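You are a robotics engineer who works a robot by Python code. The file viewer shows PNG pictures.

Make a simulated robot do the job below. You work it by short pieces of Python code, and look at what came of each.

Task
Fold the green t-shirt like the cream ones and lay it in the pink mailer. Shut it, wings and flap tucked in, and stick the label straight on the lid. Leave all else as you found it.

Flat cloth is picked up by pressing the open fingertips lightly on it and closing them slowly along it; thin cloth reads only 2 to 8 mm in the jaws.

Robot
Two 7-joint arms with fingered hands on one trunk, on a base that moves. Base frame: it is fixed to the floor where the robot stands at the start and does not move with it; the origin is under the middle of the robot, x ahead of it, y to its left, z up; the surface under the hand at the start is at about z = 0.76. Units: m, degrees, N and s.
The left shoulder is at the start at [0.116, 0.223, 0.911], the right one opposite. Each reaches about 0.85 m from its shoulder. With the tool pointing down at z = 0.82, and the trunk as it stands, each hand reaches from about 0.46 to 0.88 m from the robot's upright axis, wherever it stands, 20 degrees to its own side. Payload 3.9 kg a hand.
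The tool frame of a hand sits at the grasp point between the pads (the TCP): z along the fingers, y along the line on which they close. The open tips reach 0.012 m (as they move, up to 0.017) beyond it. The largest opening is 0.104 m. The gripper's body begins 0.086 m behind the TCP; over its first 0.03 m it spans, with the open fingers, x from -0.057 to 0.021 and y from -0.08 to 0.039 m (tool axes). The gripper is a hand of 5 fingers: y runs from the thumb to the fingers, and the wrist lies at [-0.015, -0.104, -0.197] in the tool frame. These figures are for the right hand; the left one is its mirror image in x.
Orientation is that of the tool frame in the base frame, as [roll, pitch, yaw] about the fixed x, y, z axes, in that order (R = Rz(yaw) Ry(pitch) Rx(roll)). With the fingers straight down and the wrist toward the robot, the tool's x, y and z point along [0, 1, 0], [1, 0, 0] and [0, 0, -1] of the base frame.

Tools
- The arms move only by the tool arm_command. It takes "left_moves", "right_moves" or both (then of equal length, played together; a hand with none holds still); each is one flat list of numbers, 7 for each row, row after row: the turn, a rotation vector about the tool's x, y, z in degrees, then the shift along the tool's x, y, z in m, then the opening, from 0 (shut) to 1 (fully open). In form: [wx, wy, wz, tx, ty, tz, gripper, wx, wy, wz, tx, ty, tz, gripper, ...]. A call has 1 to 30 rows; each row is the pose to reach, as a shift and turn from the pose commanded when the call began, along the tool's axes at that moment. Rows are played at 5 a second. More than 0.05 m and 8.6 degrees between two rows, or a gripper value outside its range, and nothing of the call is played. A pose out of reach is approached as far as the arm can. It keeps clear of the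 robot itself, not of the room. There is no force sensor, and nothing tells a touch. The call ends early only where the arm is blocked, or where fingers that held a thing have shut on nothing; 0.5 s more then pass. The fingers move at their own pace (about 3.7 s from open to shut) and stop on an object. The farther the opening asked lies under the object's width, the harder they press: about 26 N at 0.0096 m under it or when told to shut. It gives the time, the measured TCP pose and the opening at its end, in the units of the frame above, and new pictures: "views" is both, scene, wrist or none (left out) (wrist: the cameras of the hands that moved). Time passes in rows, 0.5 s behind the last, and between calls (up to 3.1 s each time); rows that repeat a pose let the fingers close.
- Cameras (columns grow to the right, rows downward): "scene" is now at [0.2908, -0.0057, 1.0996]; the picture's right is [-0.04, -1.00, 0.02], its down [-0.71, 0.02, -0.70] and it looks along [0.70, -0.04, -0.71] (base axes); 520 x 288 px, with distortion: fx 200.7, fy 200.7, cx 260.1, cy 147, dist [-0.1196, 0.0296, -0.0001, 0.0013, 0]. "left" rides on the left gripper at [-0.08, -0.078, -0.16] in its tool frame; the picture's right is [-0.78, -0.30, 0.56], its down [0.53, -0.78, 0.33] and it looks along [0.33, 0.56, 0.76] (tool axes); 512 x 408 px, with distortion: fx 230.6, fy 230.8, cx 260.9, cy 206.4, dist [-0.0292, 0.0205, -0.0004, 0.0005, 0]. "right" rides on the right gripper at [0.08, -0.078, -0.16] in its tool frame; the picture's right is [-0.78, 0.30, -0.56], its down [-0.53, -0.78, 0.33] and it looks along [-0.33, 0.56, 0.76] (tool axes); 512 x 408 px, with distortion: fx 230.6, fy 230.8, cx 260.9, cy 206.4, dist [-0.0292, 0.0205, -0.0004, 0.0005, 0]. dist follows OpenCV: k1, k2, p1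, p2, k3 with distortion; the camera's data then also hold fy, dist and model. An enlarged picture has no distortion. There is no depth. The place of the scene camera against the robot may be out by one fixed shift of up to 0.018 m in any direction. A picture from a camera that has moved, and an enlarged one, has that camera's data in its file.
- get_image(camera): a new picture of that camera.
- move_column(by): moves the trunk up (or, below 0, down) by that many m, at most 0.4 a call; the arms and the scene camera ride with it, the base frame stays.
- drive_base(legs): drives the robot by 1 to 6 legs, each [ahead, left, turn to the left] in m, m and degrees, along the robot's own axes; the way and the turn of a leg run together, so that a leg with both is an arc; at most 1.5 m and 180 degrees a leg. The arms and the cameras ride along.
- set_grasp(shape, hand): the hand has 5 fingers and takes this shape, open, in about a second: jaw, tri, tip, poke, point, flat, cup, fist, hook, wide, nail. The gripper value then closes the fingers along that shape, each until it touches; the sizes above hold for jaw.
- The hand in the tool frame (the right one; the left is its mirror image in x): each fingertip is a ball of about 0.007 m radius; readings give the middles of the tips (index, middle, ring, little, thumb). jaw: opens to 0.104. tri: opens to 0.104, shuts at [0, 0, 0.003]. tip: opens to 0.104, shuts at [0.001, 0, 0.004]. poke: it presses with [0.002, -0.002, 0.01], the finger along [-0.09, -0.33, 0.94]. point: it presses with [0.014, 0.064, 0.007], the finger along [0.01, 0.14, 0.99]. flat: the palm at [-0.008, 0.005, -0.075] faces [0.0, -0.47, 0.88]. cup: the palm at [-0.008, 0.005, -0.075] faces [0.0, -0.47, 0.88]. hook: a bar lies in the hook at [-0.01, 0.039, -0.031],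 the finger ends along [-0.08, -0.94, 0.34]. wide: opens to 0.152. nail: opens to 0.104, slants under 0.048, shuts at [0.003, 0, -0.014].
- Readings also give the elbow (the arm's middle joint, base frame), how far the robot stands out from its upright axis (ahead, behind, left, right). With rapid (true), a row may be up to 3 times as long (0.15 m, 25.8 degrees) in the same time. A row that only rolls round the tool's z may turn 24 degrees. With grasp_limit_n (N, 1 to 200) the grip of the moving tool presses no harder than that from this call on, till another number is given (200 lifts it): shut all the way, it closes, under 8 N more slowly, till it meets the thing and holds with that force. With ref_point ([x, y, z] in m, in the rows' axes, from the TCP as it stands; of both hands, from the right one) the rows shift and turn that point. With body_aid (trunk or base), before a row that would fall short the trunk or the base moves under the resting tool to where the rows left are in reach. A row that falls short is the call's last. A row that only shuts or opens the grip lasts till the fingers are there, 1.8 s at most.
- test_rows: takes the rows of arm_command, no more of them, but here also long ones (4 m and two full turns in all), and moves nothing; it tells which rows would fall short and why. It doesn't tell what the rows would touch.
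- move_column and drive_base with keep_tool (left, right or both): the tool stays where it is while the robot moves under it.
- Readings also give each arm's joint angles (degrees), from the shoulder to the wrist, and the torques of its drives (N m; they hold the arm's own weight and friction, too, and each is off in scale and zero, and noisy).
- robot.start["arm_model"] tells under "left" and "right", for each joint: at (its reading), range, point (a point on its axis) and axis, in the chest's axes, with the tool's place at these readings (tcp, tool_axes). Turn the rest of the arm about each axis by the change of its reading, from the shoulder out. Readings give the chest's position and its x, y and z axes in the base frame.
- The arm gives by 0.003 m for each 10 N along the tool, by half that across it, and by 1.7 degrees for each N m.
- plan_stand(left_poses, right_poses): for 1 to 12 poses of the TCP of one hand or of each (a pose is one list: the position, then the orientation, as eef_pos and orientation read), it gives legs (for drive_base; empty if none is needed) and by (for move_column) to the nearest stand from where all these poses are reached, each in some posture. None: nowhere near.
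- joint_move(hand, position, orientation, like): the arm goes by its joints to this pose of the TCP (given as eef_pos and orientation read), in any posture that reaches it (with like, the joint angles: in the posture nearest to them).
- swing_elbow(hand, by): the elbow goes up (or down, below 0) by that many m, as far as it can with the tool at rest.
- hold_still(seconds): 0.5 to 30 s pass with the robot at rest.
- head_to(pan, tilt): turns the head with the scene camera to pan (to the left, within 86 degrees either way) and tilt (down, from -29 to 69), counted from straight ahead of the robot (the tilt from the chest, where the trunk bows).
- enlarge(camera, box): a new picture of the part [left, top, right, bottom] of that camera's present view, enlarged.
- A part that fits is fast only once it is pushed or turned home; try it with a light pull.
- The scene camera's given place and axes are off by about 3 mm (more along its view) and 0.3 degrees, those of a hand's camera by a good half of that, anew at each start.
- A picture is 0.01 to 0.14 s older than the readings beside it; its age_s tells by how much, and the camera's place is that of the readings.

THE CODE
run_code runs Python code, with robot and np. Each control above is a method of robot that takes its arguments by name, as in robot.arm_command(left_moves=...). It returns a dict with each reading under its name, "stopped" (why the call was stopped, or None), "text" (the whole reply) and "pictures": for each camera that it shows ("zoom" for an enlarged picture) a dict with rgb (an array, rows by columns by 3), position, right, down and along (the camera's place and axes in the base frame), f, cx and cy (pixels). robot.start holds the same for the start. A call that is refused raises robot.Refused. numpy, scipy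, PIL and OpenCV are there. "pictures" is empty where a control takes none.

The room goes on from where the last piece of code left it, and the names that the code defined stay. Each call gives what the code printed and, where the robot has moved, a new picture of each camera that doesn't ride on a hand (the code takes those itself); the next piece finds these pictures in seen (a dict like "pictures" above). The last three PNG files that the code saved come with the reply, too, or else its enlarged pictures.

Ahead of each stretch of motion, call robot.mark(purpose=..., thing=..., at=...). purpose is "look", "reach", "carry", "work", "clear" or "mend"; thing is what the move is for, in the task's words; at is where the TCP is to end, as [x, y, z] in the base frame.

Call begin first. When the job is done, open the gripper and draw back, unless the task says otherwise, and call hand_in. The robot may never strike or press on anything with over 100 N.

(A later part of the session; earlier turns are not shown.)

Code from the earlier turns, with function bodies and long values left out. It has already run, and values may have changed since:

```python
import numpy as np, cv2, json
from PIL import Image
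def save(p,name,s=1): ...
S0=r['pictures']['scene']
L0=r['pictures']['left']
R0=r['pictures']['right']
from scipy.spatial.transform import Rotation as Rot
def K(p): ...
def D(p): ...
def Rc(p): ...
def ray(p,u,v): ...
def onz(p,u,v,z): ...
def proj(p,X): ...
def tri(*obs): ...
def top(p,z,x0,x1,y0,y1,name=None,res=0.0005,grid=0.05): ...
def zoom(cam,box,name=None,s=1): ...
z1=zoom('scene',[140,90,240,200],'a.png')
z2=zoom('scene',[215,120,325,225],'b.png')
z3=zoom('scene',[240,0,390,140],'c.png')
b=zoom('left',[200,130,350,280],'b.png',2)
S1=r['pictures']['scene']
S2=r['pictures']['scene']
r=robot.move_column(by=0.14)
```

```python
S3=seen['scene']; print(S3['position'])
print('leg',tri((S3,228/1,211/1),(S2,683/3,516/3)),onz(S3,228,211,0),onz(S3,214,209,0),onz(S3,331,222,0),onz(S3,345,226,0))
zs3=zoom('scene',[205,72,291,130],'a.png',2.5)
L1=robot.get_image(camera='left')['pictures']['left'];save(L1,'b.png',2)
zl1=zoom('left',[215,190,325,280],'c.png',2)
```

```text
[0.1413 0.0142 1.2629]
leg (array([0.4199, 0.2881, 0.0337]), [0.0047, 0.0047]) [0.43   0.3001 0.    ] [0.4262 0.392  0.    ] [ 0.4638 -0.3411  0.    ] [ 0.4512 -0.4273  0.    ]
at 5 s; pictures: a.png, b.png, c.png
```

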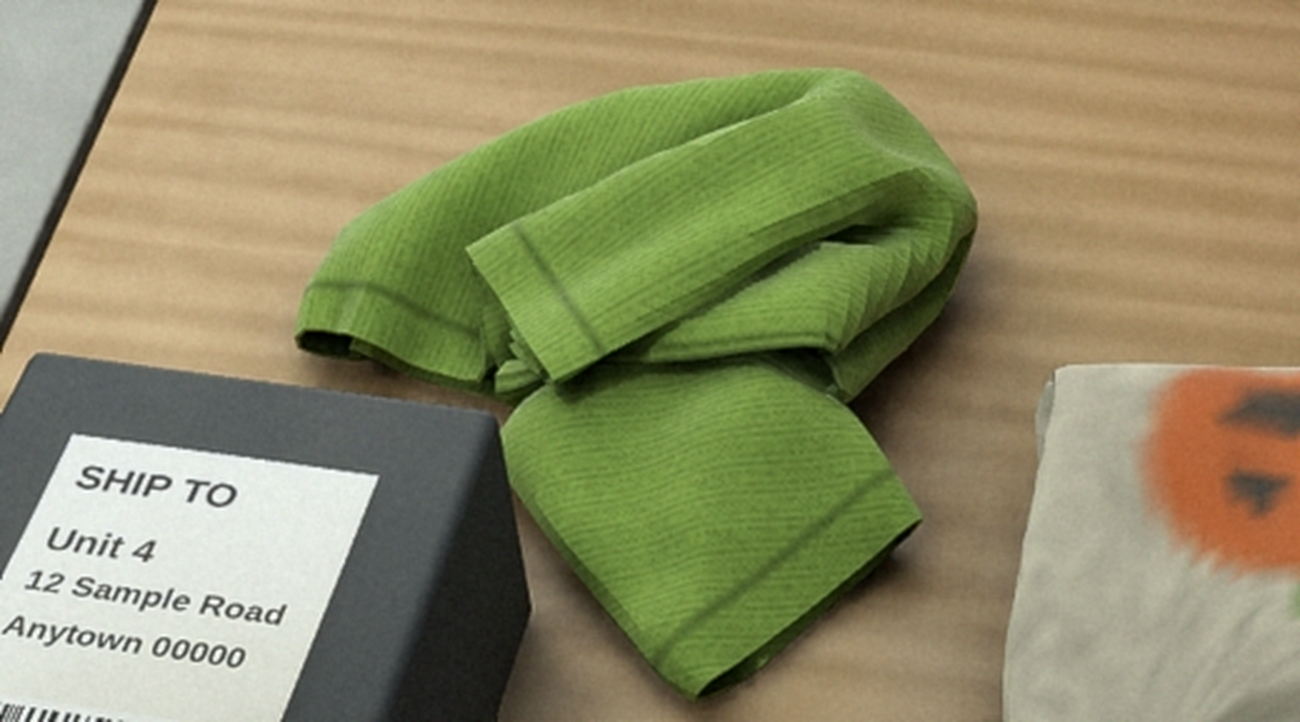

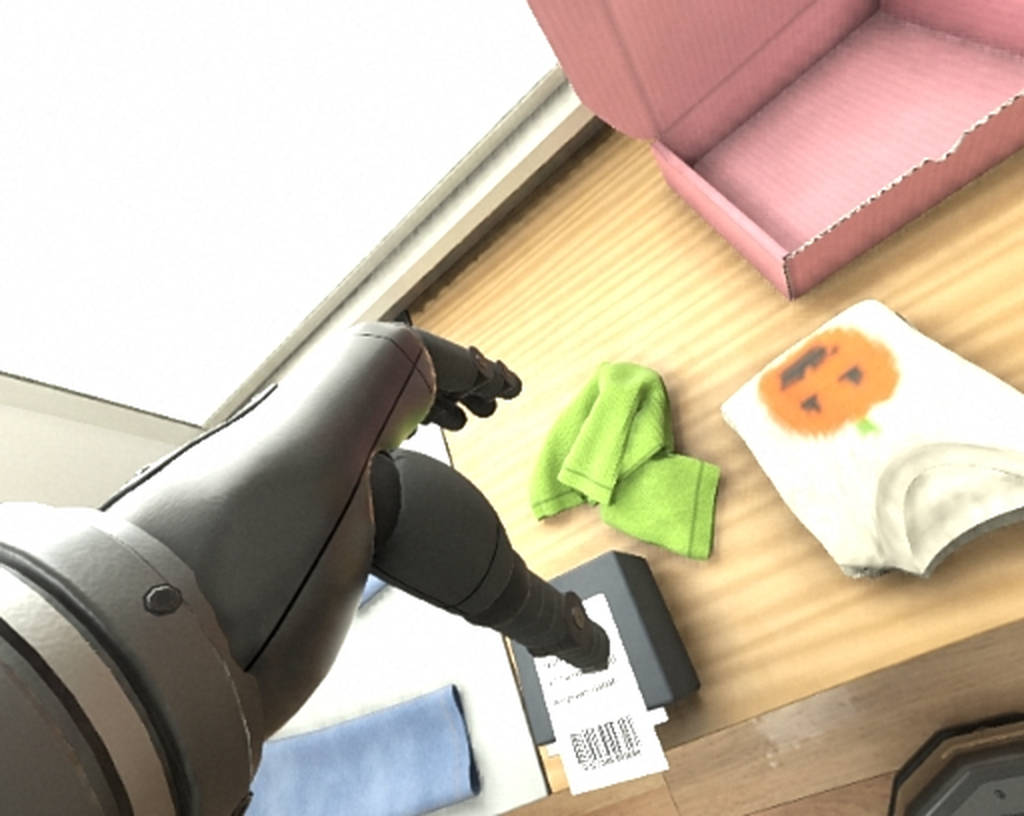

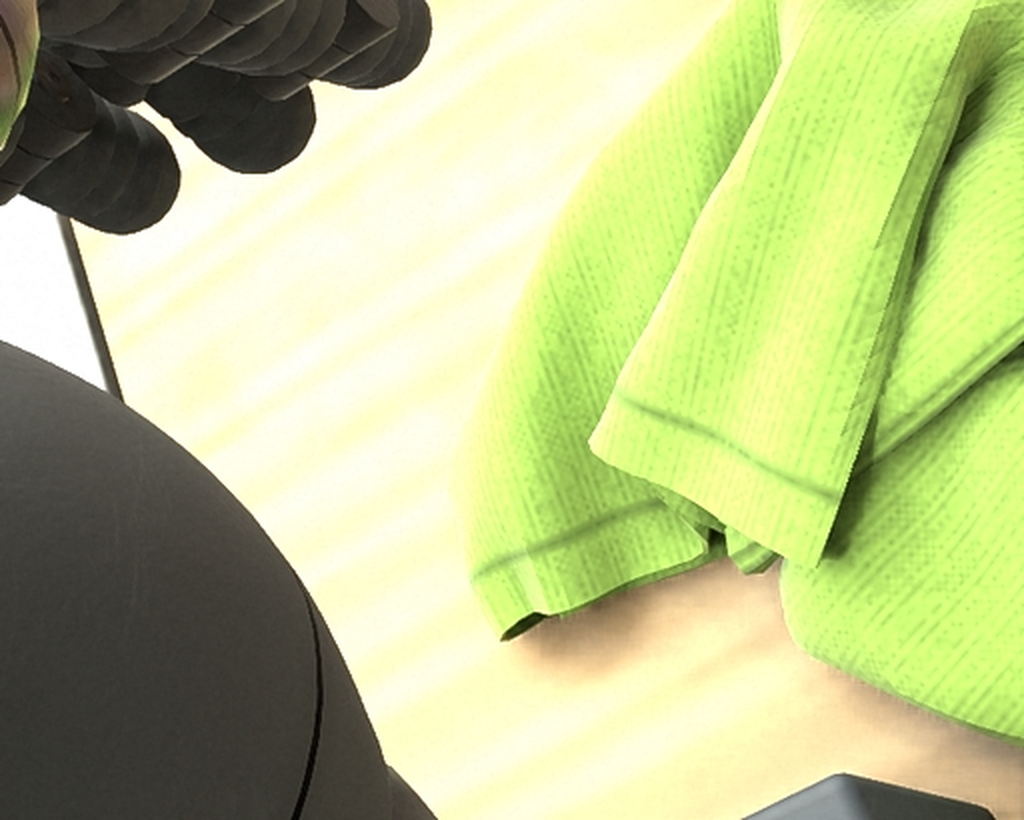

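```python
robot.mark(purpose="reach",thing="green t-shirt",at=[0.72,0.29,1.03])
r=robot.drive_base(legs=[[0.24,0.005,14]]); print(r['text'])
r=robot.head_to(pan=0,tilt=42); ST=r
S4=r['pictures']['scene']; save(S4,'a.png',3)
L2=robot.get_image(camera='left')['pictures']['left'];save(L2,'b.png',2)
R2=robot.get_image(camera='right')['pictures']['right'];save(R2,'c.png',2)
```

```text
time_s: 7.6
left_eef_pos: [0.7212, 0.286, 1.0299]
left_orientation: [-179.6, -0.1, 103.8]
left_grip_width: 0.1037
left_shape: jaw
left_fingertips: [[-0.0062, 0.0582, 0.0025], [0.0106, 0.058, 0.0045], [0.0277, 0.0603, 0.001], [0.0429, 0.0571, -0.019], [0.0009, -0.0583, 0.0025]]
left_joint angles: [94.2, 33.2, -57.7, 105.7, 59.9, -104.8, 58.9]
left_joint torques: [14.67, 0.09, 7.25, 0.98, -0.54, 0.35, 0.12]
left_elbow: [0.466, 0.49, 1.076]
right_eef_pos: [0.7718, -0.1519, 1.0139]
right_orientation: [-179.9, -0.6, 103.6]
right_grip_width: 0.1037
right_shape: jaw
right_fingertips: [[0.0064, 0.0586, 0.0026], [-0.0108, 0.0588, 0.0043], [-0.0282, 0.0596, 0.0008], [-0.0432, 0.0569, -0.0188], [0.0001, -0.0594, 0.0025]]
right_joint angles: [-6.9, 126.4, 21.0, 117.8, 95.8, -48.5, 48.9]
right_joint torques: [10.04, 8.23, 5.36, -3.75, -0.54, 0.53, 0.14]
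right_elbow: [0.465, -0.407, 1.27]
trunk travel left (down, up): [-0.202, 0.189]
robot x, y, heading: [0.2358, 0.0376, 14.1]
stands out: [0.61, 0.41, 0.46, 0.56]
chest position: [0.2478, 0.0355, 1.0852]
chest axes: [[0.9624, 0.2379, -0.1312], [-0.2398, 0.9708, 0.0007], [0.1275, 0.0308, 0.9914]]
head pan, tilt: [9.9, 49.9]
at 9 s; pictures: scene, a.png, b.png, c.png
```

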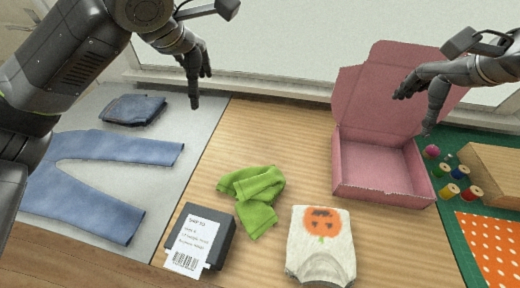

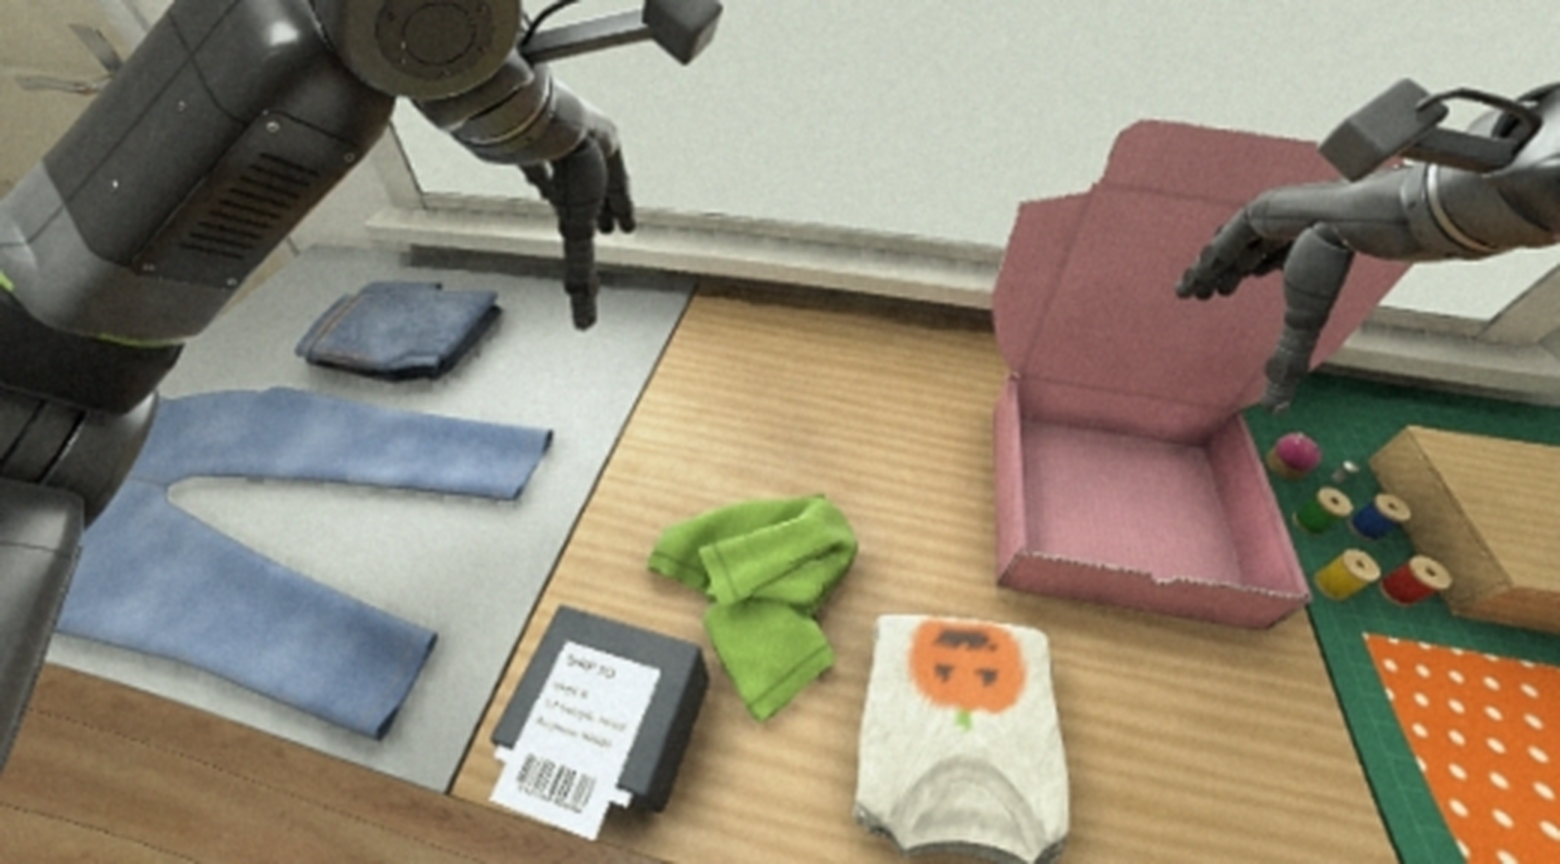

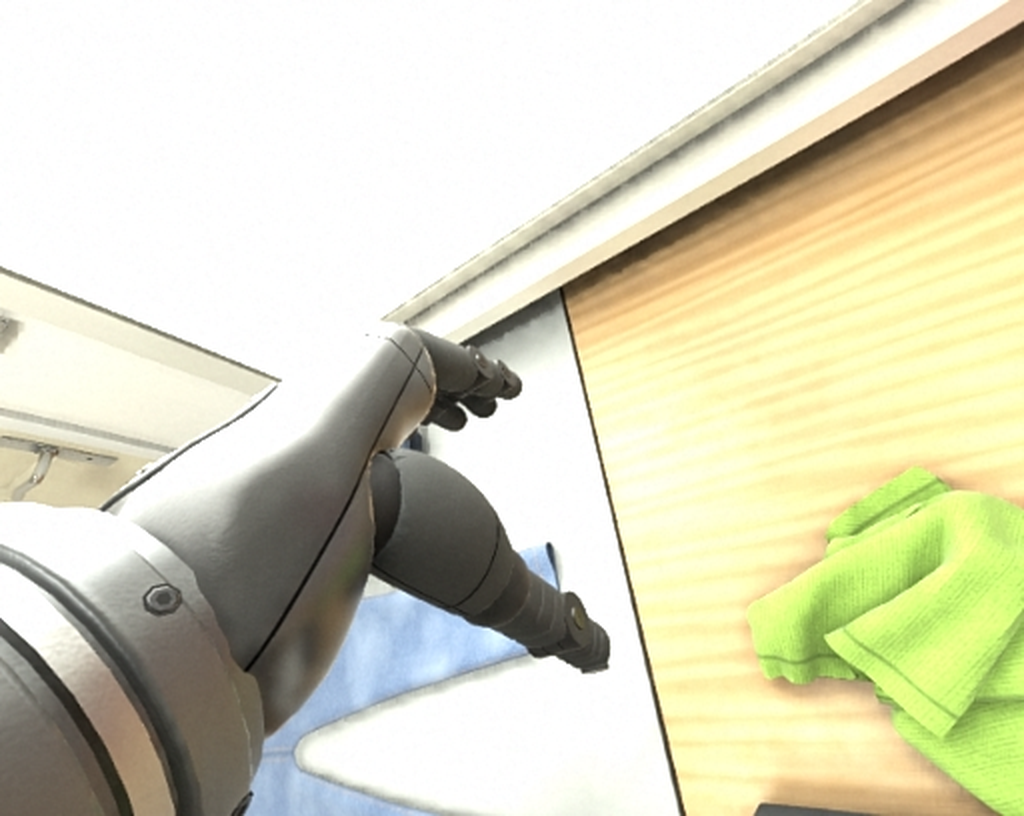

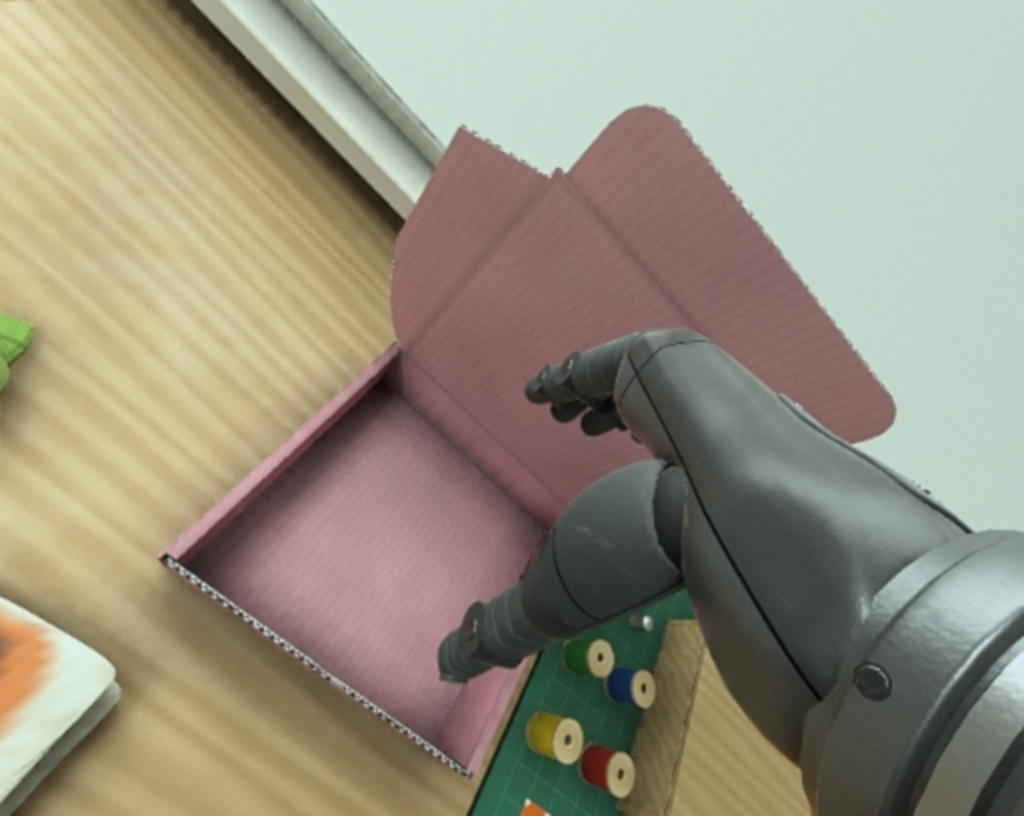

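```python
zs4=zoom('scene',[208,158,298,244],'a.png',2.5)
zl2=zoom('left',[365,222,512,380],'b.png',2)
zs4b=zoom('scene',[155,195,245,284],'c.png',2.5)
```

```text
at 9 s; pictures: a.png, b.png, c.png
```

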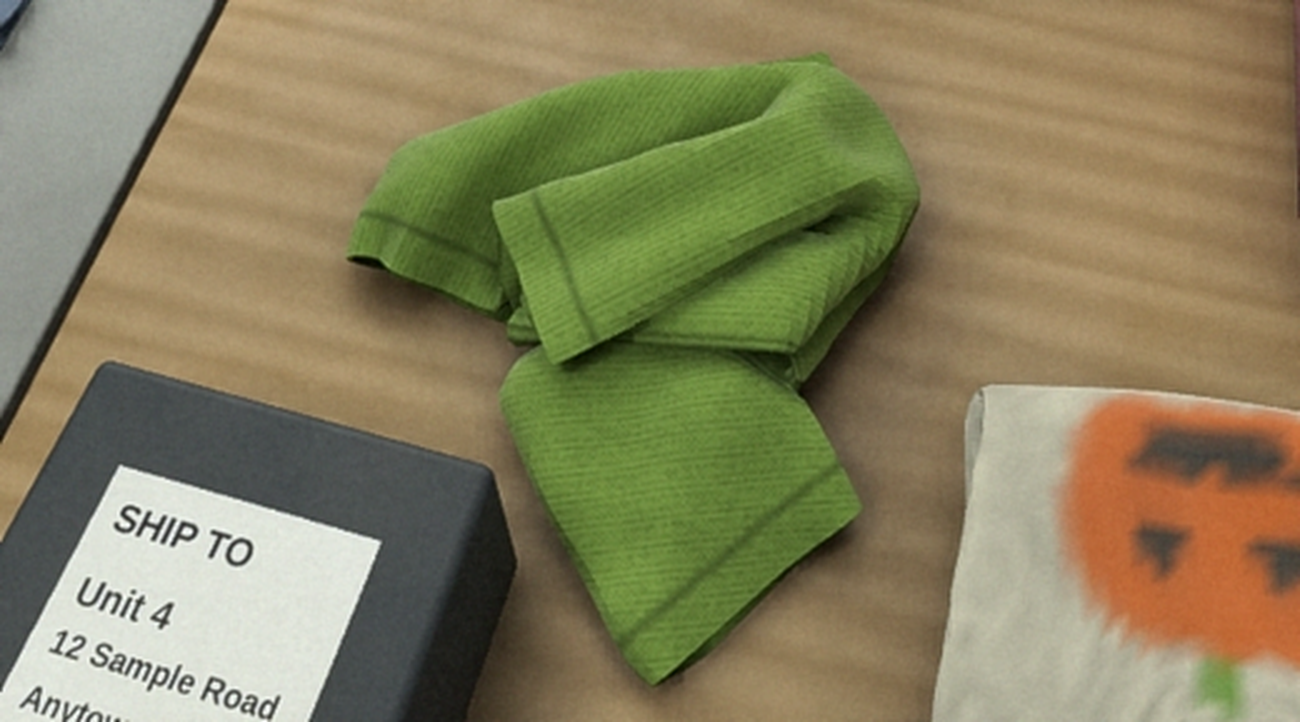

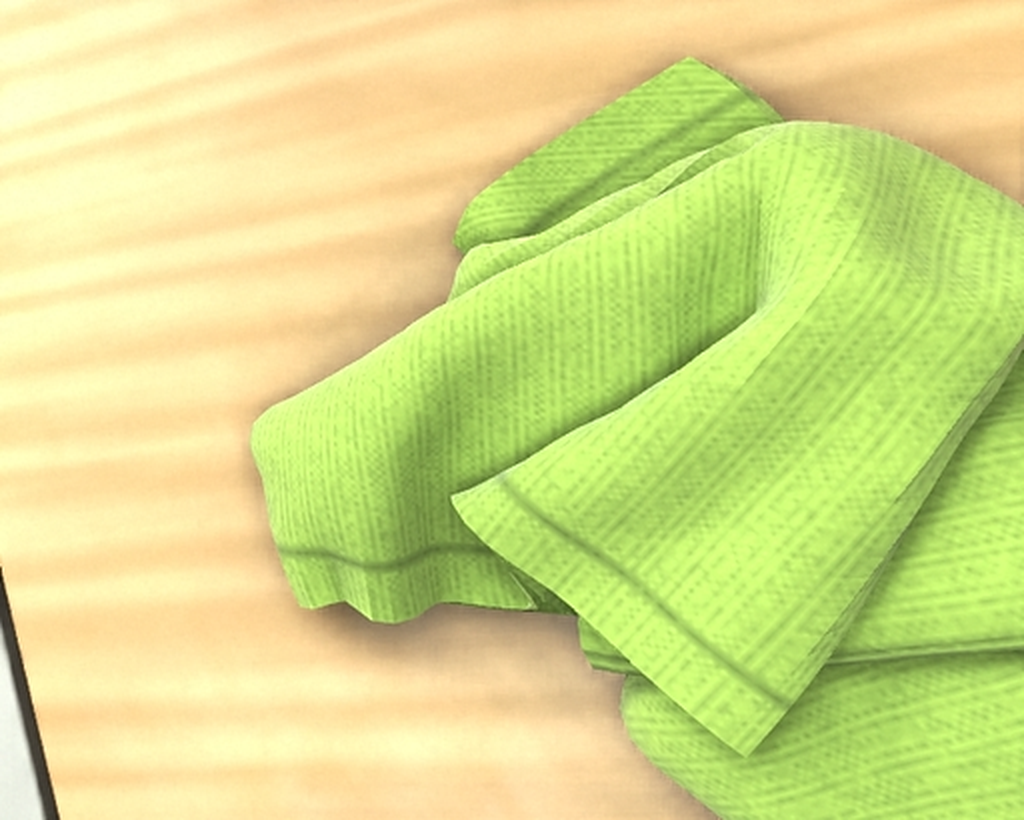

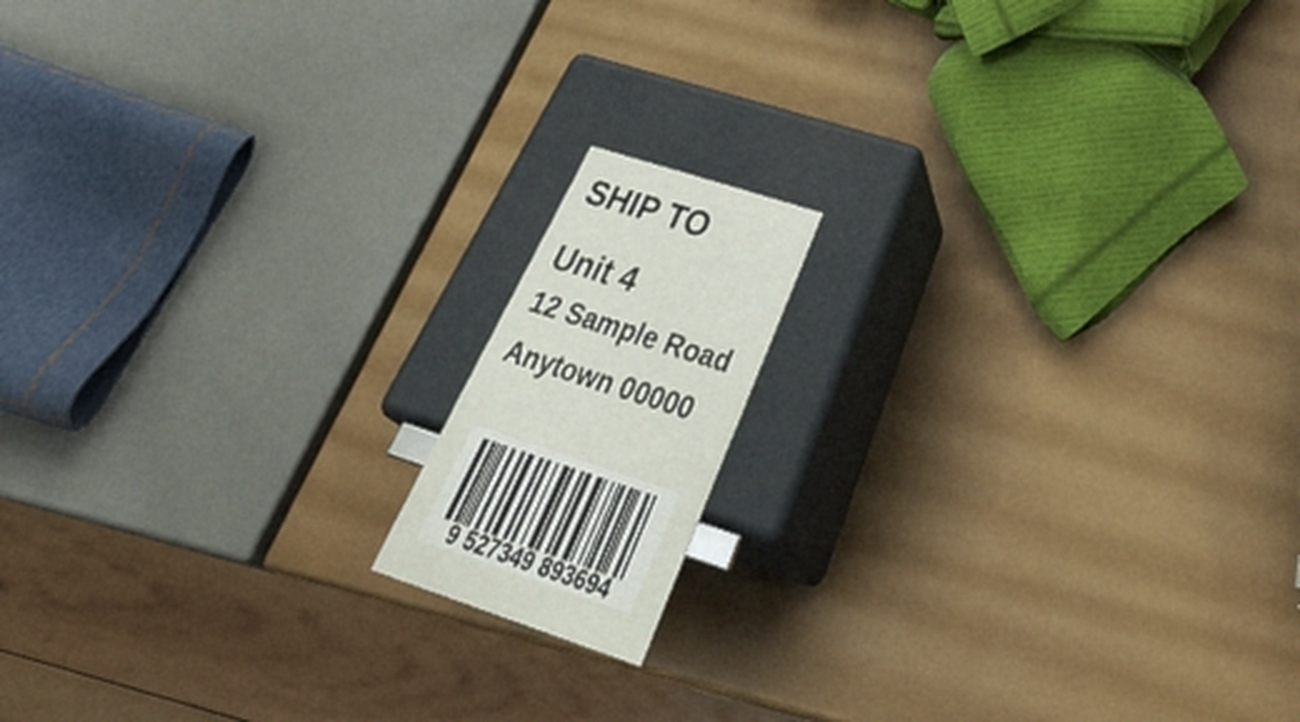

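```python
zl0=b
def o(p,u,v,s): return (p,(u+.5)/s-.5,(v+.5)/s-.5)
PT={
'P1':[o(zs4,494,202,2.5),o(zl2,451,496,2),o(zs3,467,247,2.5),o(zl1,589,444,2),o(zl0,296,490,2)],
'P2':[o(zs4,558,365,2.5),o(zl2,746,756,2),o(zs3,559,384,2.5),o(zl1,819,567,2),o(zl0,444,571,2)],
'P3':[o(zs4,826,53,2.5),o(zl2,689,57,2),o(R2,35,328,2)],
'P4':[o(zs4,347,260,2.5),o(zl2,303,607,2),o(zs3,297,345,2.5),o(zl1,502,640,2)],
'P5':[o(zs4,654,687,2.5),o(zs3,697,699,2.5),o(zl0,793,768,2),o(L1,708,558,2)],
'P6':[o(zs4,861,510,2.5),o(zs3,921,517,2.5),o(zl0,841,424,2),o(L1,720,465,2)],
'Lb_fr':[o(zs4,380,543,2.5),o(zs3,377,476,2.5),o(L1,604,594,2)],
'Lb_nr':[o(zs4b,641,666,2.5),o(L1,668,768,2)],
'Lb_nl':[o(zs4b,372,569,2.5),o(L1,573,793,2)],
'box_flt':[o(S4,1020,552,3),o(R2,163,557,2),o(L1,786,255,2),o(L0,760,119,2)],
'box_frt':[o(S4,1311,597,3),o(R2,471,776,2),o(R0,570,251,2)],
'box_flb':[o(S4,998,586,3),o(L1,792,299,2),o(L0,773,198,2),o(R0,236,75,2)],
'wingL':[o(S4,1020,201,3),o(R2,462,126,2)],
'tblfar':[o(S4,697,283,3),o(L2,562,290,2)],
}
for k,v in PT.items():
    w=[x for x in v if not any(x[0] is q for q in (zs4,zs3,zs4b,S4))]
    print(k,tri(*v), tri(*w) if len(w)>1 else '')
from scipy.optimize import least_squares
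scn=(zs4,zs3,zs4b,S4)
def res(x,show=False):
    out=[]
    for k,v in PT.items():
        if k=='tblfar':continue
        vv=[]
        for p,u,w in v:
            q=dict(p)
            if any(p is s for s in scn):
                q['position']=p['position']+Rc(p)@x[:3]
            vv.append((q,u,w))
        X,e=tri(*vv)
        for q,u,w in vv:
            oo,d=ray(q,u,w); out+=list(np.cross(d,X-oo))
        if show: print(k,X,e)
    return np.array(out)
f=least_squares(res,np.zeros(3),diff_step=None,x_scale=0.01);print(f.x);res(f.x,True);
```

```text
P1 (array([0.6488, 0.2127, 0.7883]), [0.0041, 0.0023, 0.0031, 0.0016, 0.0018]) (array([0.65  , 0.2147, 0.7864]), [0.0015, 0.0006, 0.001])
P2 (array([0.5943, 0.1728, 0.7954]), [0.0048, 0.0023, 0.0028, 0.002, 0.0017]) (array([0.5952, 0.1748, 0.7953]), [0.0002, 0.0001, 0.0001])
P3 (array([0.7496, 0.1175, 0.7684]), [0.0043, 0.0023, 0.0026]) (array([0.7499, 0.1195, 0.7703]), [0.0009, 0.0009])
P4 (array([0.6256, 0.2599, 0.7676]), [0.0038, 0.0011, 0.0018, 0.0022]) (array([0.6264, 0.2604, 0.7701]), [0.0001, 0.0001])
P5 (array([0.5193, 0.121 , 0.7657]), [0.0062, 0.0017, 0.0033, 0.0041]) (array([0.5232, 0.1243, 0.7613]), [0.0008, 0.0008])
P6 (array([0.5802, 0.0716, 0.7775]), [0.0058, 0.0022, 0.0036, 0.0041]) (array([0.5873, 0.075 , 0.7668]), [0.0009, 0.0009])
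Lb_fr (array([0.5159, 0.1919, 0.84  ]), [0.004, 0.0006, 0.0035]) 
Lb_nr (array([0.4007, 0.2079, 0.8046]), [0.0047, 0.0047]) 
Lb_nl (array([0.4032, 0.2919, 0.8013]), [0.0041, 0.0041]) 
box_flt (array([ 0.687 , -0.061 ,  0.8311]), [0.0074, 0.0033, 0.0029, 0.0026]) (array([ 0.6884, -0.0589,  0.831 ]), [0.001, 0.002, 0.0016])
box_frt (array([ 0.6925, -0.3095,  0.8315]), [0.009, 0.007, 0.0024]) (array([ 0.6963, -0.3073,  0.8263]), [0.0016, 0.0016])
box_flb (array([ 0.6855, -0.0597,  0.7686]), [0.0067, 0.0035, 0.0036, 0.0008]) (array([ 0.6891, -0.0576,  0.7655]), [0.0008, 0.0014, 0.0006])
wingL (array([ 0.8977, -0.0141,  1.0309]), [0.0016, 0.0016]) 
tblfar (array([1.0435, 0.3535, 0.7893]), [0.0008, 0.0008]) 
[-0.0043 -0.0023  0.0148]
P1 [0.65   0.2142 0.7872] [0.0003, 0.0013, 0.001, 0.0009, 0.0013]
P2 [0.5954 0.1745 0.795 ] [0.0007, 0.0006, 0.0012, 0.0004, 0.0003]
P3 [0.7499 0.1195 0.77  ] [0.0002, 0.001, 0.0008]
P4 [0.6267 0.261  0.7676] [0.0007, 0.0005, 0.0013, 0.0009]
P5 [0.523  0.1244 0.761 ] [0.0008, 0.0003, 0.0006, 0.0011]
P6 [0.5855 0.0751 0.7697] [0.0014, 0.0002, 0.0005, 0.0015]
Lb_fr [0.5207 0.1959 0.8344] [0.0008, 0.0003, 0.0006]
Lb_nr [0.4069 0.2009 0.8301] [0.0001, 0.0001]
Lb_nl [0.4091 0.2791 0.8271] [0.0001, 0.0001]
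box_flt [ 0.6883 -0.0586  0.8303] [0.0015, 0.0008, 0.0026, 0.001]
box_frt [ 0.6968 -0.3073  0.8273] [0.0017, 0.0022, 0.0014]
box_flb [ 0.6891 -0.0575  0.7654] [0.0005, 0.001, 0.0013, 0.0007]
wingL [ 0.9147 -0.0081  1.0187] [0.0007, 0.0007]
at 9 s; pictures: none, as the robot has not moved
```

```python
OFF=f.x.copy()
def fx(p):
    if p.get('fixed'): return p
    p['position']=np.array(p['position'])+Rc(p)@OFF; p['fixed']=True; return p
for p in (zs4,zs3,zs4b,S4,S3,S2,S1,S0,z1,z2,z3): fx(p)
def zoom(cam,box,name=None,s=1):
    r=robot.enlarge(camera=cam,box=[int(round(x)) for x in box]);p=r['pictures']['zoom']
    if cam=='scene': fx(p)
    if name: save(p,name,s)
    return p
def pic(cam,name=None,s=2):
    p=robot.get_image(camera=cam)['pictures'][cam]
    if cam=='scene': fx(p)
    if name: save(p,name,s)
    return p
def zat(cam,X,rad,name=None,s=2):
    p=pic(cam); X=np.array(X,float); uv=proj(p,X)[0]; d=(X-p['position'])@p['along']; h=rad*p['f']/d
    H,W=p['rgb'].shape[:2]; hw=min(h*W/H,W/2); hh=min(h,H/2)
    cx=np.clip(uv[0],hw,W-hw); cy=np.clip(uv[1],hh,H-hh)
    return zoom(cam,[cx-hw,cy-hh,cx+hw,cy+hh],name,s)
from scipy import ndimage as ndi
def sweep(views,x0,x1,y0,y1,zs,res=0.0005,win=7):
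    cost=[]
    for z in zs:
        ims=[]
        for p in views:
            g=top(p,z,x0,x1,y0,y1,res=res,grid=0).astype(np.float32)[...,1]
            m=g>0
            g=np.log(g+10); h=ndi.gaussian_filter(g,1.0)-ndi.gaussian_filter(g,5)
            h/=np.sqrt(ndi.gaussian_filter(h*h,win))+1e-3; ims.append(h*m)
        s=sum(ims); c=s*s-sum(i*i for i in ims)
        cost.append(ndi.gaussian_filter(c,win))
    cost=np.array(cost); return np.array(zs)[cost.argmax(0)],cost.max(0)
import matplotlib; matplotlib.use('Agg'); import matplotlib.pyplot as plt
Z,C=sweep([zs4,zs3,zl0,zl1,zl2],0.52,0.78,0.05,0.29,np.arange(0.756,0.82,0.0015))
fig,ax=plt.subplots(1,2,figsize=(16,8))
ex=[0.29,0.05,0.52,0.78]
ax[0].imshow(top(zs4,0.785,0.52,0.78,0.05,0.29,grid=0),extent=ex);im=ax[1].imshow(Z,extent=ex,cmap='nipy_spectral');plt.colorbar(im);plt.tight_layout();plt.savefig('a.png',dpi=90);plt.close()
```

```text
Traceback (most recent call last):
  File "code12", line 35, in <module>
    import matplotlib; matplotlib.use('Agg'); import matplotlib.pyplot as plt
    ^^^^^^^^^^^^^^^^^
ModuleNotFoundError: No module named 'matplotlib'
at 9 s; pictures: none, as the robot has not moved
```

```python
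def showZ(Z,C,view,zv,x0,x1,y0,y1,name,res=0.0005,zlo=0.756,zhi=0.82):
    t=top(view,zv,x0,x1,y0,y1,res=res,grid=0.02)
    c=cv2.applyColorMap(np.clip((Z-zlo)/(zhi-zlo)*255,0,255).astype(np.uint8),cv2.COLORMAP_TURBO)[...,::-1].copy()
    t=cv2.resize(t,None,fx=1.6,fy=1.6);c=cv2.resize(c,None,fx=1.6,fy=1.6,interpolation=cv2.INTER_NEAREST)
    for i in range(15,Z.shape[0],30):
        for j in range(15,Z.shape[1],30):
            cv2.putText(c,'%d'%round((Z[i,j]-0.76)*1000),(int(j*1.6)-8,int(i*1.6)+4),0,0.42,(0,0,0),1)
    Image.fromarray(np.hstack([t,c])).save(name)
Z,C=sweep([zs4,zs3,zl0,zl1,zl2],0.52,0.78,0.05,0.29,np.arange(0.756,0.82,0.0015))
showZ(Z,C,zs4,0.785,0.52,0.78,0.05,0.29,'a.png')
zz=zat('scene',[0.61,0.19,0.785],0.04,'b.png',2.5)
save(z1,'c.png',3)
```

```text
at 9 s; pictures: a.png, b.png, c.png
```

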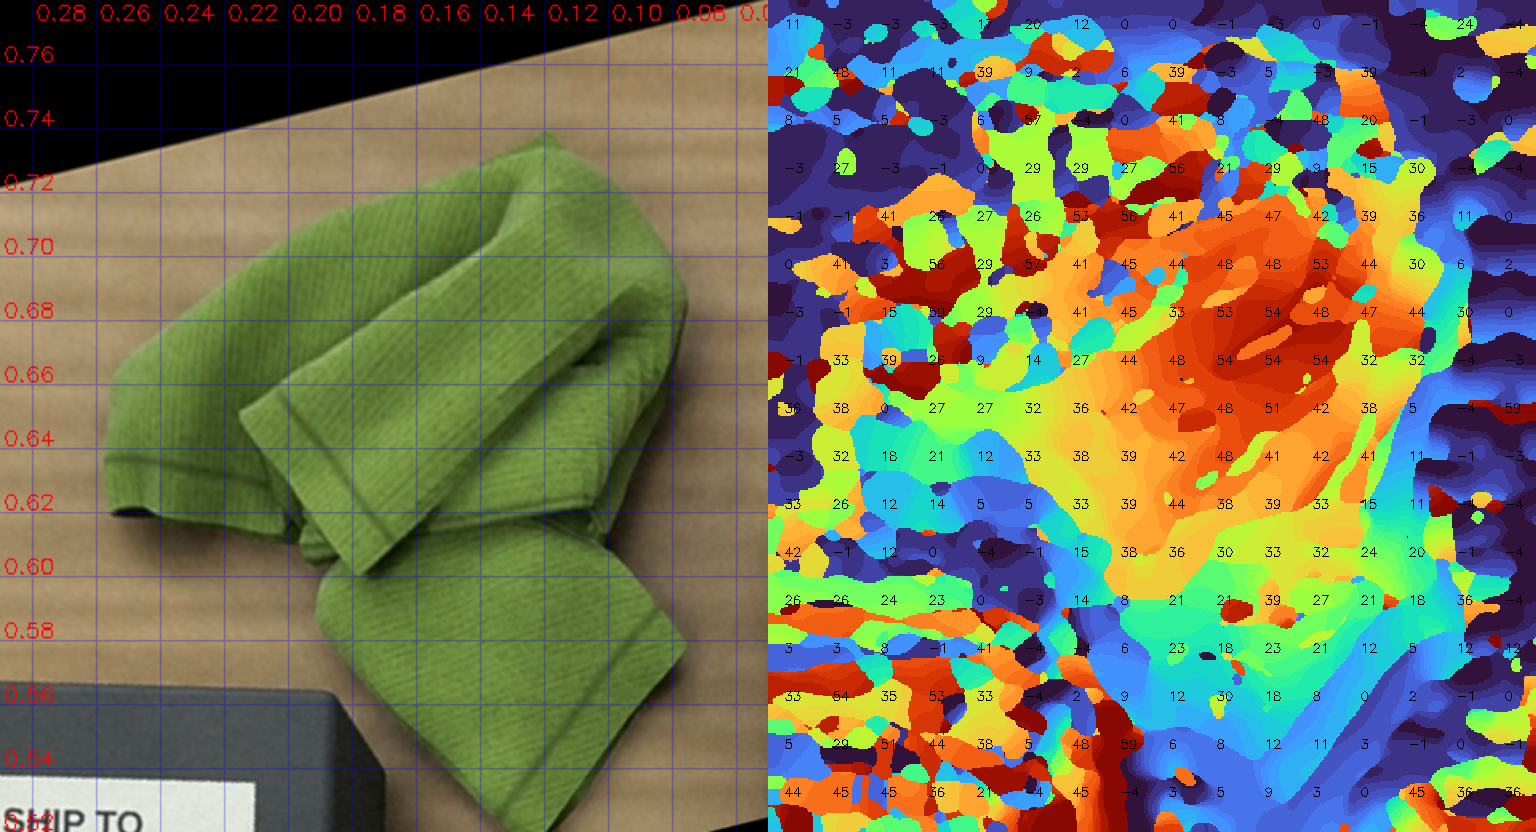

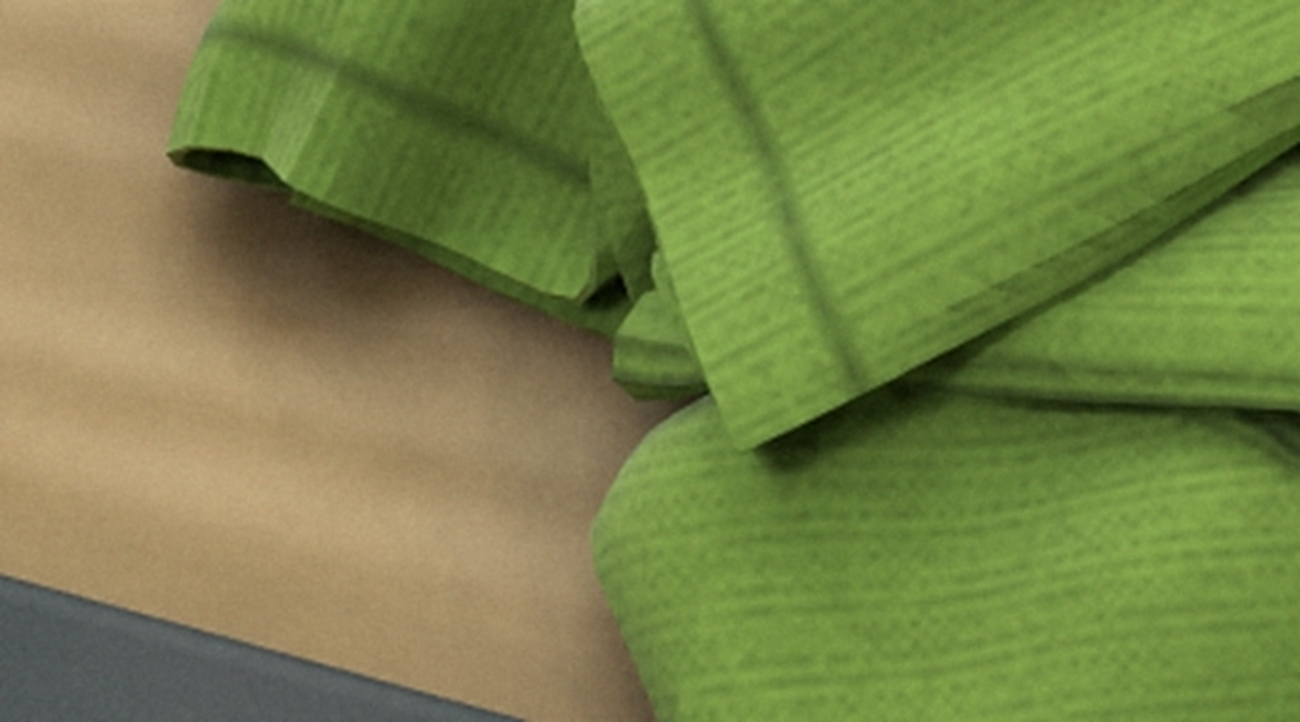

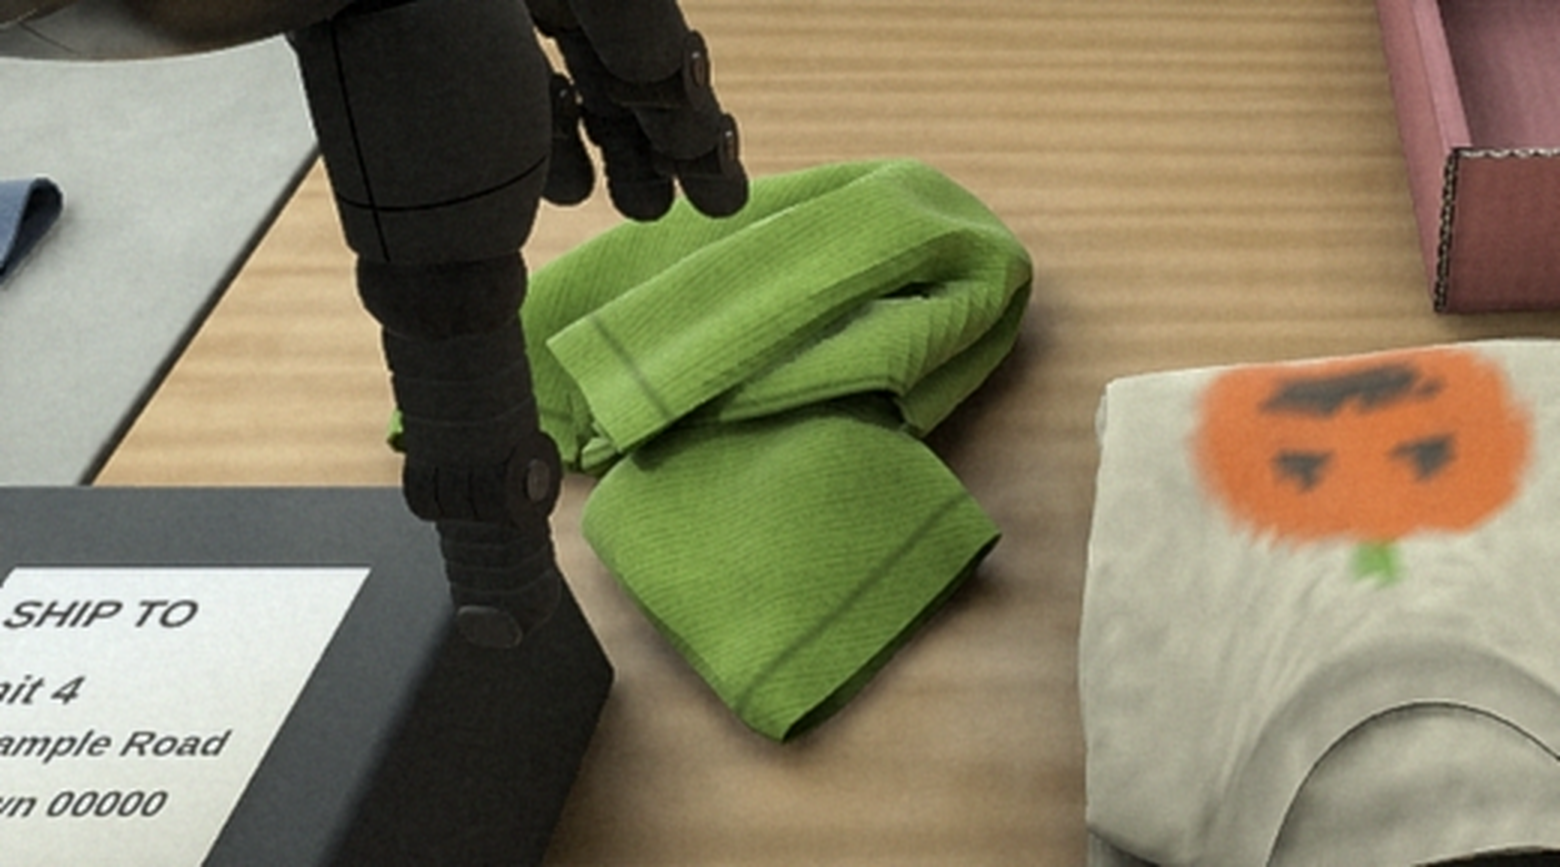

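```python
top(zl2,0.768,0.66,0.80,0.07,0.27,'a.png',res=0.0002,grid=0.02)
from scipy.spatial.transform import Slerp
R00=np.array([[0,1,0],[1,0,0],[0,0,-1.]]).T
def ori(h,t=0,s=0): return Rot.from_euler('z',h,degrees=True).as_matrix()@Rot.from_euler('y',-t,degrees=True).as_matrix()@Rot.from_euler('x',s,degrees=True).as_matrix()@R00
def meas(r,h): return np.array(r[h+'_eef_pos'],float),Rot.from_euler('xyz',r[h+'_orientation'],degrees=True).as_matrix()
CMD={}
def sync(r,hands=('left','right'),g=None):
    global ST; ST=r
    for h in hands:
        p,R=meas(r,h); CMD[h]=[p,R,CMD[h][2] if h in CMD else 1.0]
sync(ST)
def W(p,R=None,g=None,n=None): return (None if p is None else np.array(p,float),R,g,n)
def expand(wl,wr,v=0.04,w=7.5,ease=True):
    # waypoints (p,R,g,n) per hand, played together segment by segment
    out={}; hs=[(h,x) for h,x in (('left',wl),('right',wr)) if x]
    cur={h:list(CMD[h]) for h,_ in hs}; out={h:[] for h,_ in hs}
    N=max(len(x) for _,x in hs)
    for i in range(N):
        tg={};n=1
        for h,x in hs:
            p,R,g,nn=x[i] if i<len(x) else (None,None,None,None)
            p=cur[h][0] if p is None else p; R=cur[h][1] if R is None else R; g=cur[h][2] if g is None else g
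            tg[h]=(p,R,g); a=np.degrees(Rot.from_matrix(cur[h][1].T@R).magnitude())
            n=max(n,int(np.ceil(np.linalg.norm(p-cur[h][0])/v-1e-6)),int(np.ceil(a/w-1e-6)),nn or 1)
        for h,x in hs:
            p,R,g=tg[h]; rv=Rot.from_matrix(cur[h][1].T@R).as_rotvec()
            for k in range(1,n+1):
                s=k/n; out[h].append((cur[h][0]+(p-cur[h][0])*s,cur[h][1]@Rot.from_rotvec(rv*s).as_matrix(),cur[h][2]+(g-cur[h][2])*s))
            cur[h]=[p,R,g]
    return out
def rows(h,seq):
    p0,R0_,_=CMD[h]; o_=[]
    for p,R,g in seq:
        o_+=list(np.degrees(Rot.from_matrix(R0_.T@R).as_rotvec()))+list(R0_.T@(p-p0))+[float(np.clip(g,0,1))]
    return [float(x) for x in o_]
def test(wl=None,wr=None):
    e=expand(wl,wr,v=10,w=170) 
    r=robot.test_rows(**{h+'_moves':rows(h,s) for h,s in e.items()}); print(r['text'])
def brief(r,hands=('left','right')):
    for h in hands:
        p,R=meas(r,h); print(h,'pos',p,'err mm',np.round((p-CMD[h][0])*1000,1),'ang err %.1f'%np.degrees(Rot.from_matrix(R.T@CMD[h][1]).magnitude()),'w',r[h+'_grip_width'],'q',r[h+'_joint angles'],'elbow',r[h+'_elbow'],'tq',r[h+'_joint torques'])
    print('t',r['time_s'],'stopped',r['stopped'],'chest',r['chest position'])
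def play(e,**kw):
    global ST
    n=len(next(iter(e.values())))
    for i in range(0,n,30):
        ch={h:s[i:i+30] for h,s in e.items()}
        r=robot.arm_command(**{h+'_moves':rows(h,s) for h,s in ch.items()},**kw); ST=r
        for h,s in ch.items(): CMD[h]=list(s[-1])
        if r['stopped']:
            print('STOPPED',r['text']); brief(r,e.keys()); sync(r,e.keys()); return r
    brief(r,e.keys()); return r
def go(wl=None,wr=None,v=0.04,w=7.5,**kw): return play(expand(wl,wr,v,w),**kw)
for hd in (10,30,52):
    test(None,[W([0.62,0.02,0.95],ori(hd)),W([0.555,0.125,0.85],ori(hd)),W([0.555,0.125,0.775],ori(hd))])
test([W([0.745,0.155,0.87],ori(-68)),W([0.745,0.155,0.775],ori(-68))])
```

```text
right hand would fall short: row 2, 3 (row 2: joint 1, 2 at its end (1 is at the shoulder); short by 0.132 m and 0.0 degrees; another posture of the arm reaches the last pose; with body_aid the robot looks for a place from which the rows are in reach)
right fingertips at the last pose, as now bent (base frame): [[0.61, 0.141, 0.772], [0.614, 0.125, 0.771], [0.617, 0.108, 0.776], [0.618, 0.093, 0.795], [0.496, 0.115, 0.773]]
right hand would fall short: row 2, 3 (row 2: joint 1, 2, 4 at its end (1 is at the shoulder); short by 0.089 m and 0.0 degrees; another posture of the arm reaches the last pose; with body_aid the robot looks for a place from which the rows are in reach)
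right fingertips at the last pose, as now bent (base frame): [[0.601, 0.159, 0.772], [0.611, 0.145, 0.771], [0.619, 0.13, 0.775], [0.625, 0.117, 0.795], [0.503, 0.096, 0.773]]
right hand would fall short: row 2, 3 (row 2: joint 1, 2 at its end (1 is at the shoulder); short by 0.048 m and 0.0 degrees; another posture of the arm reaches the last pose; with body_aid the robot looks for a place from which the rows are in reach)
right fingertips at the last pose, as now bent (base frame): [[0.585, 0.175, 0.772], [0.599, 0.165, 0.771], [0.613, 0.154, 0.775], [0.623, 0.144, 0.794], [0.518, 0.079, 0.773]]
every row is in reach
left fingertips at the last pose, as now bent (base frame): [[0.76, 0.1, 0.773], [0.776, 0.105, 0.772], [0.792, 0.11, 0.776], [0.805, 0.119, 0.795], [0.721, 0.21, 0.774]]
at 9 s; pictures: scene, a.png
```

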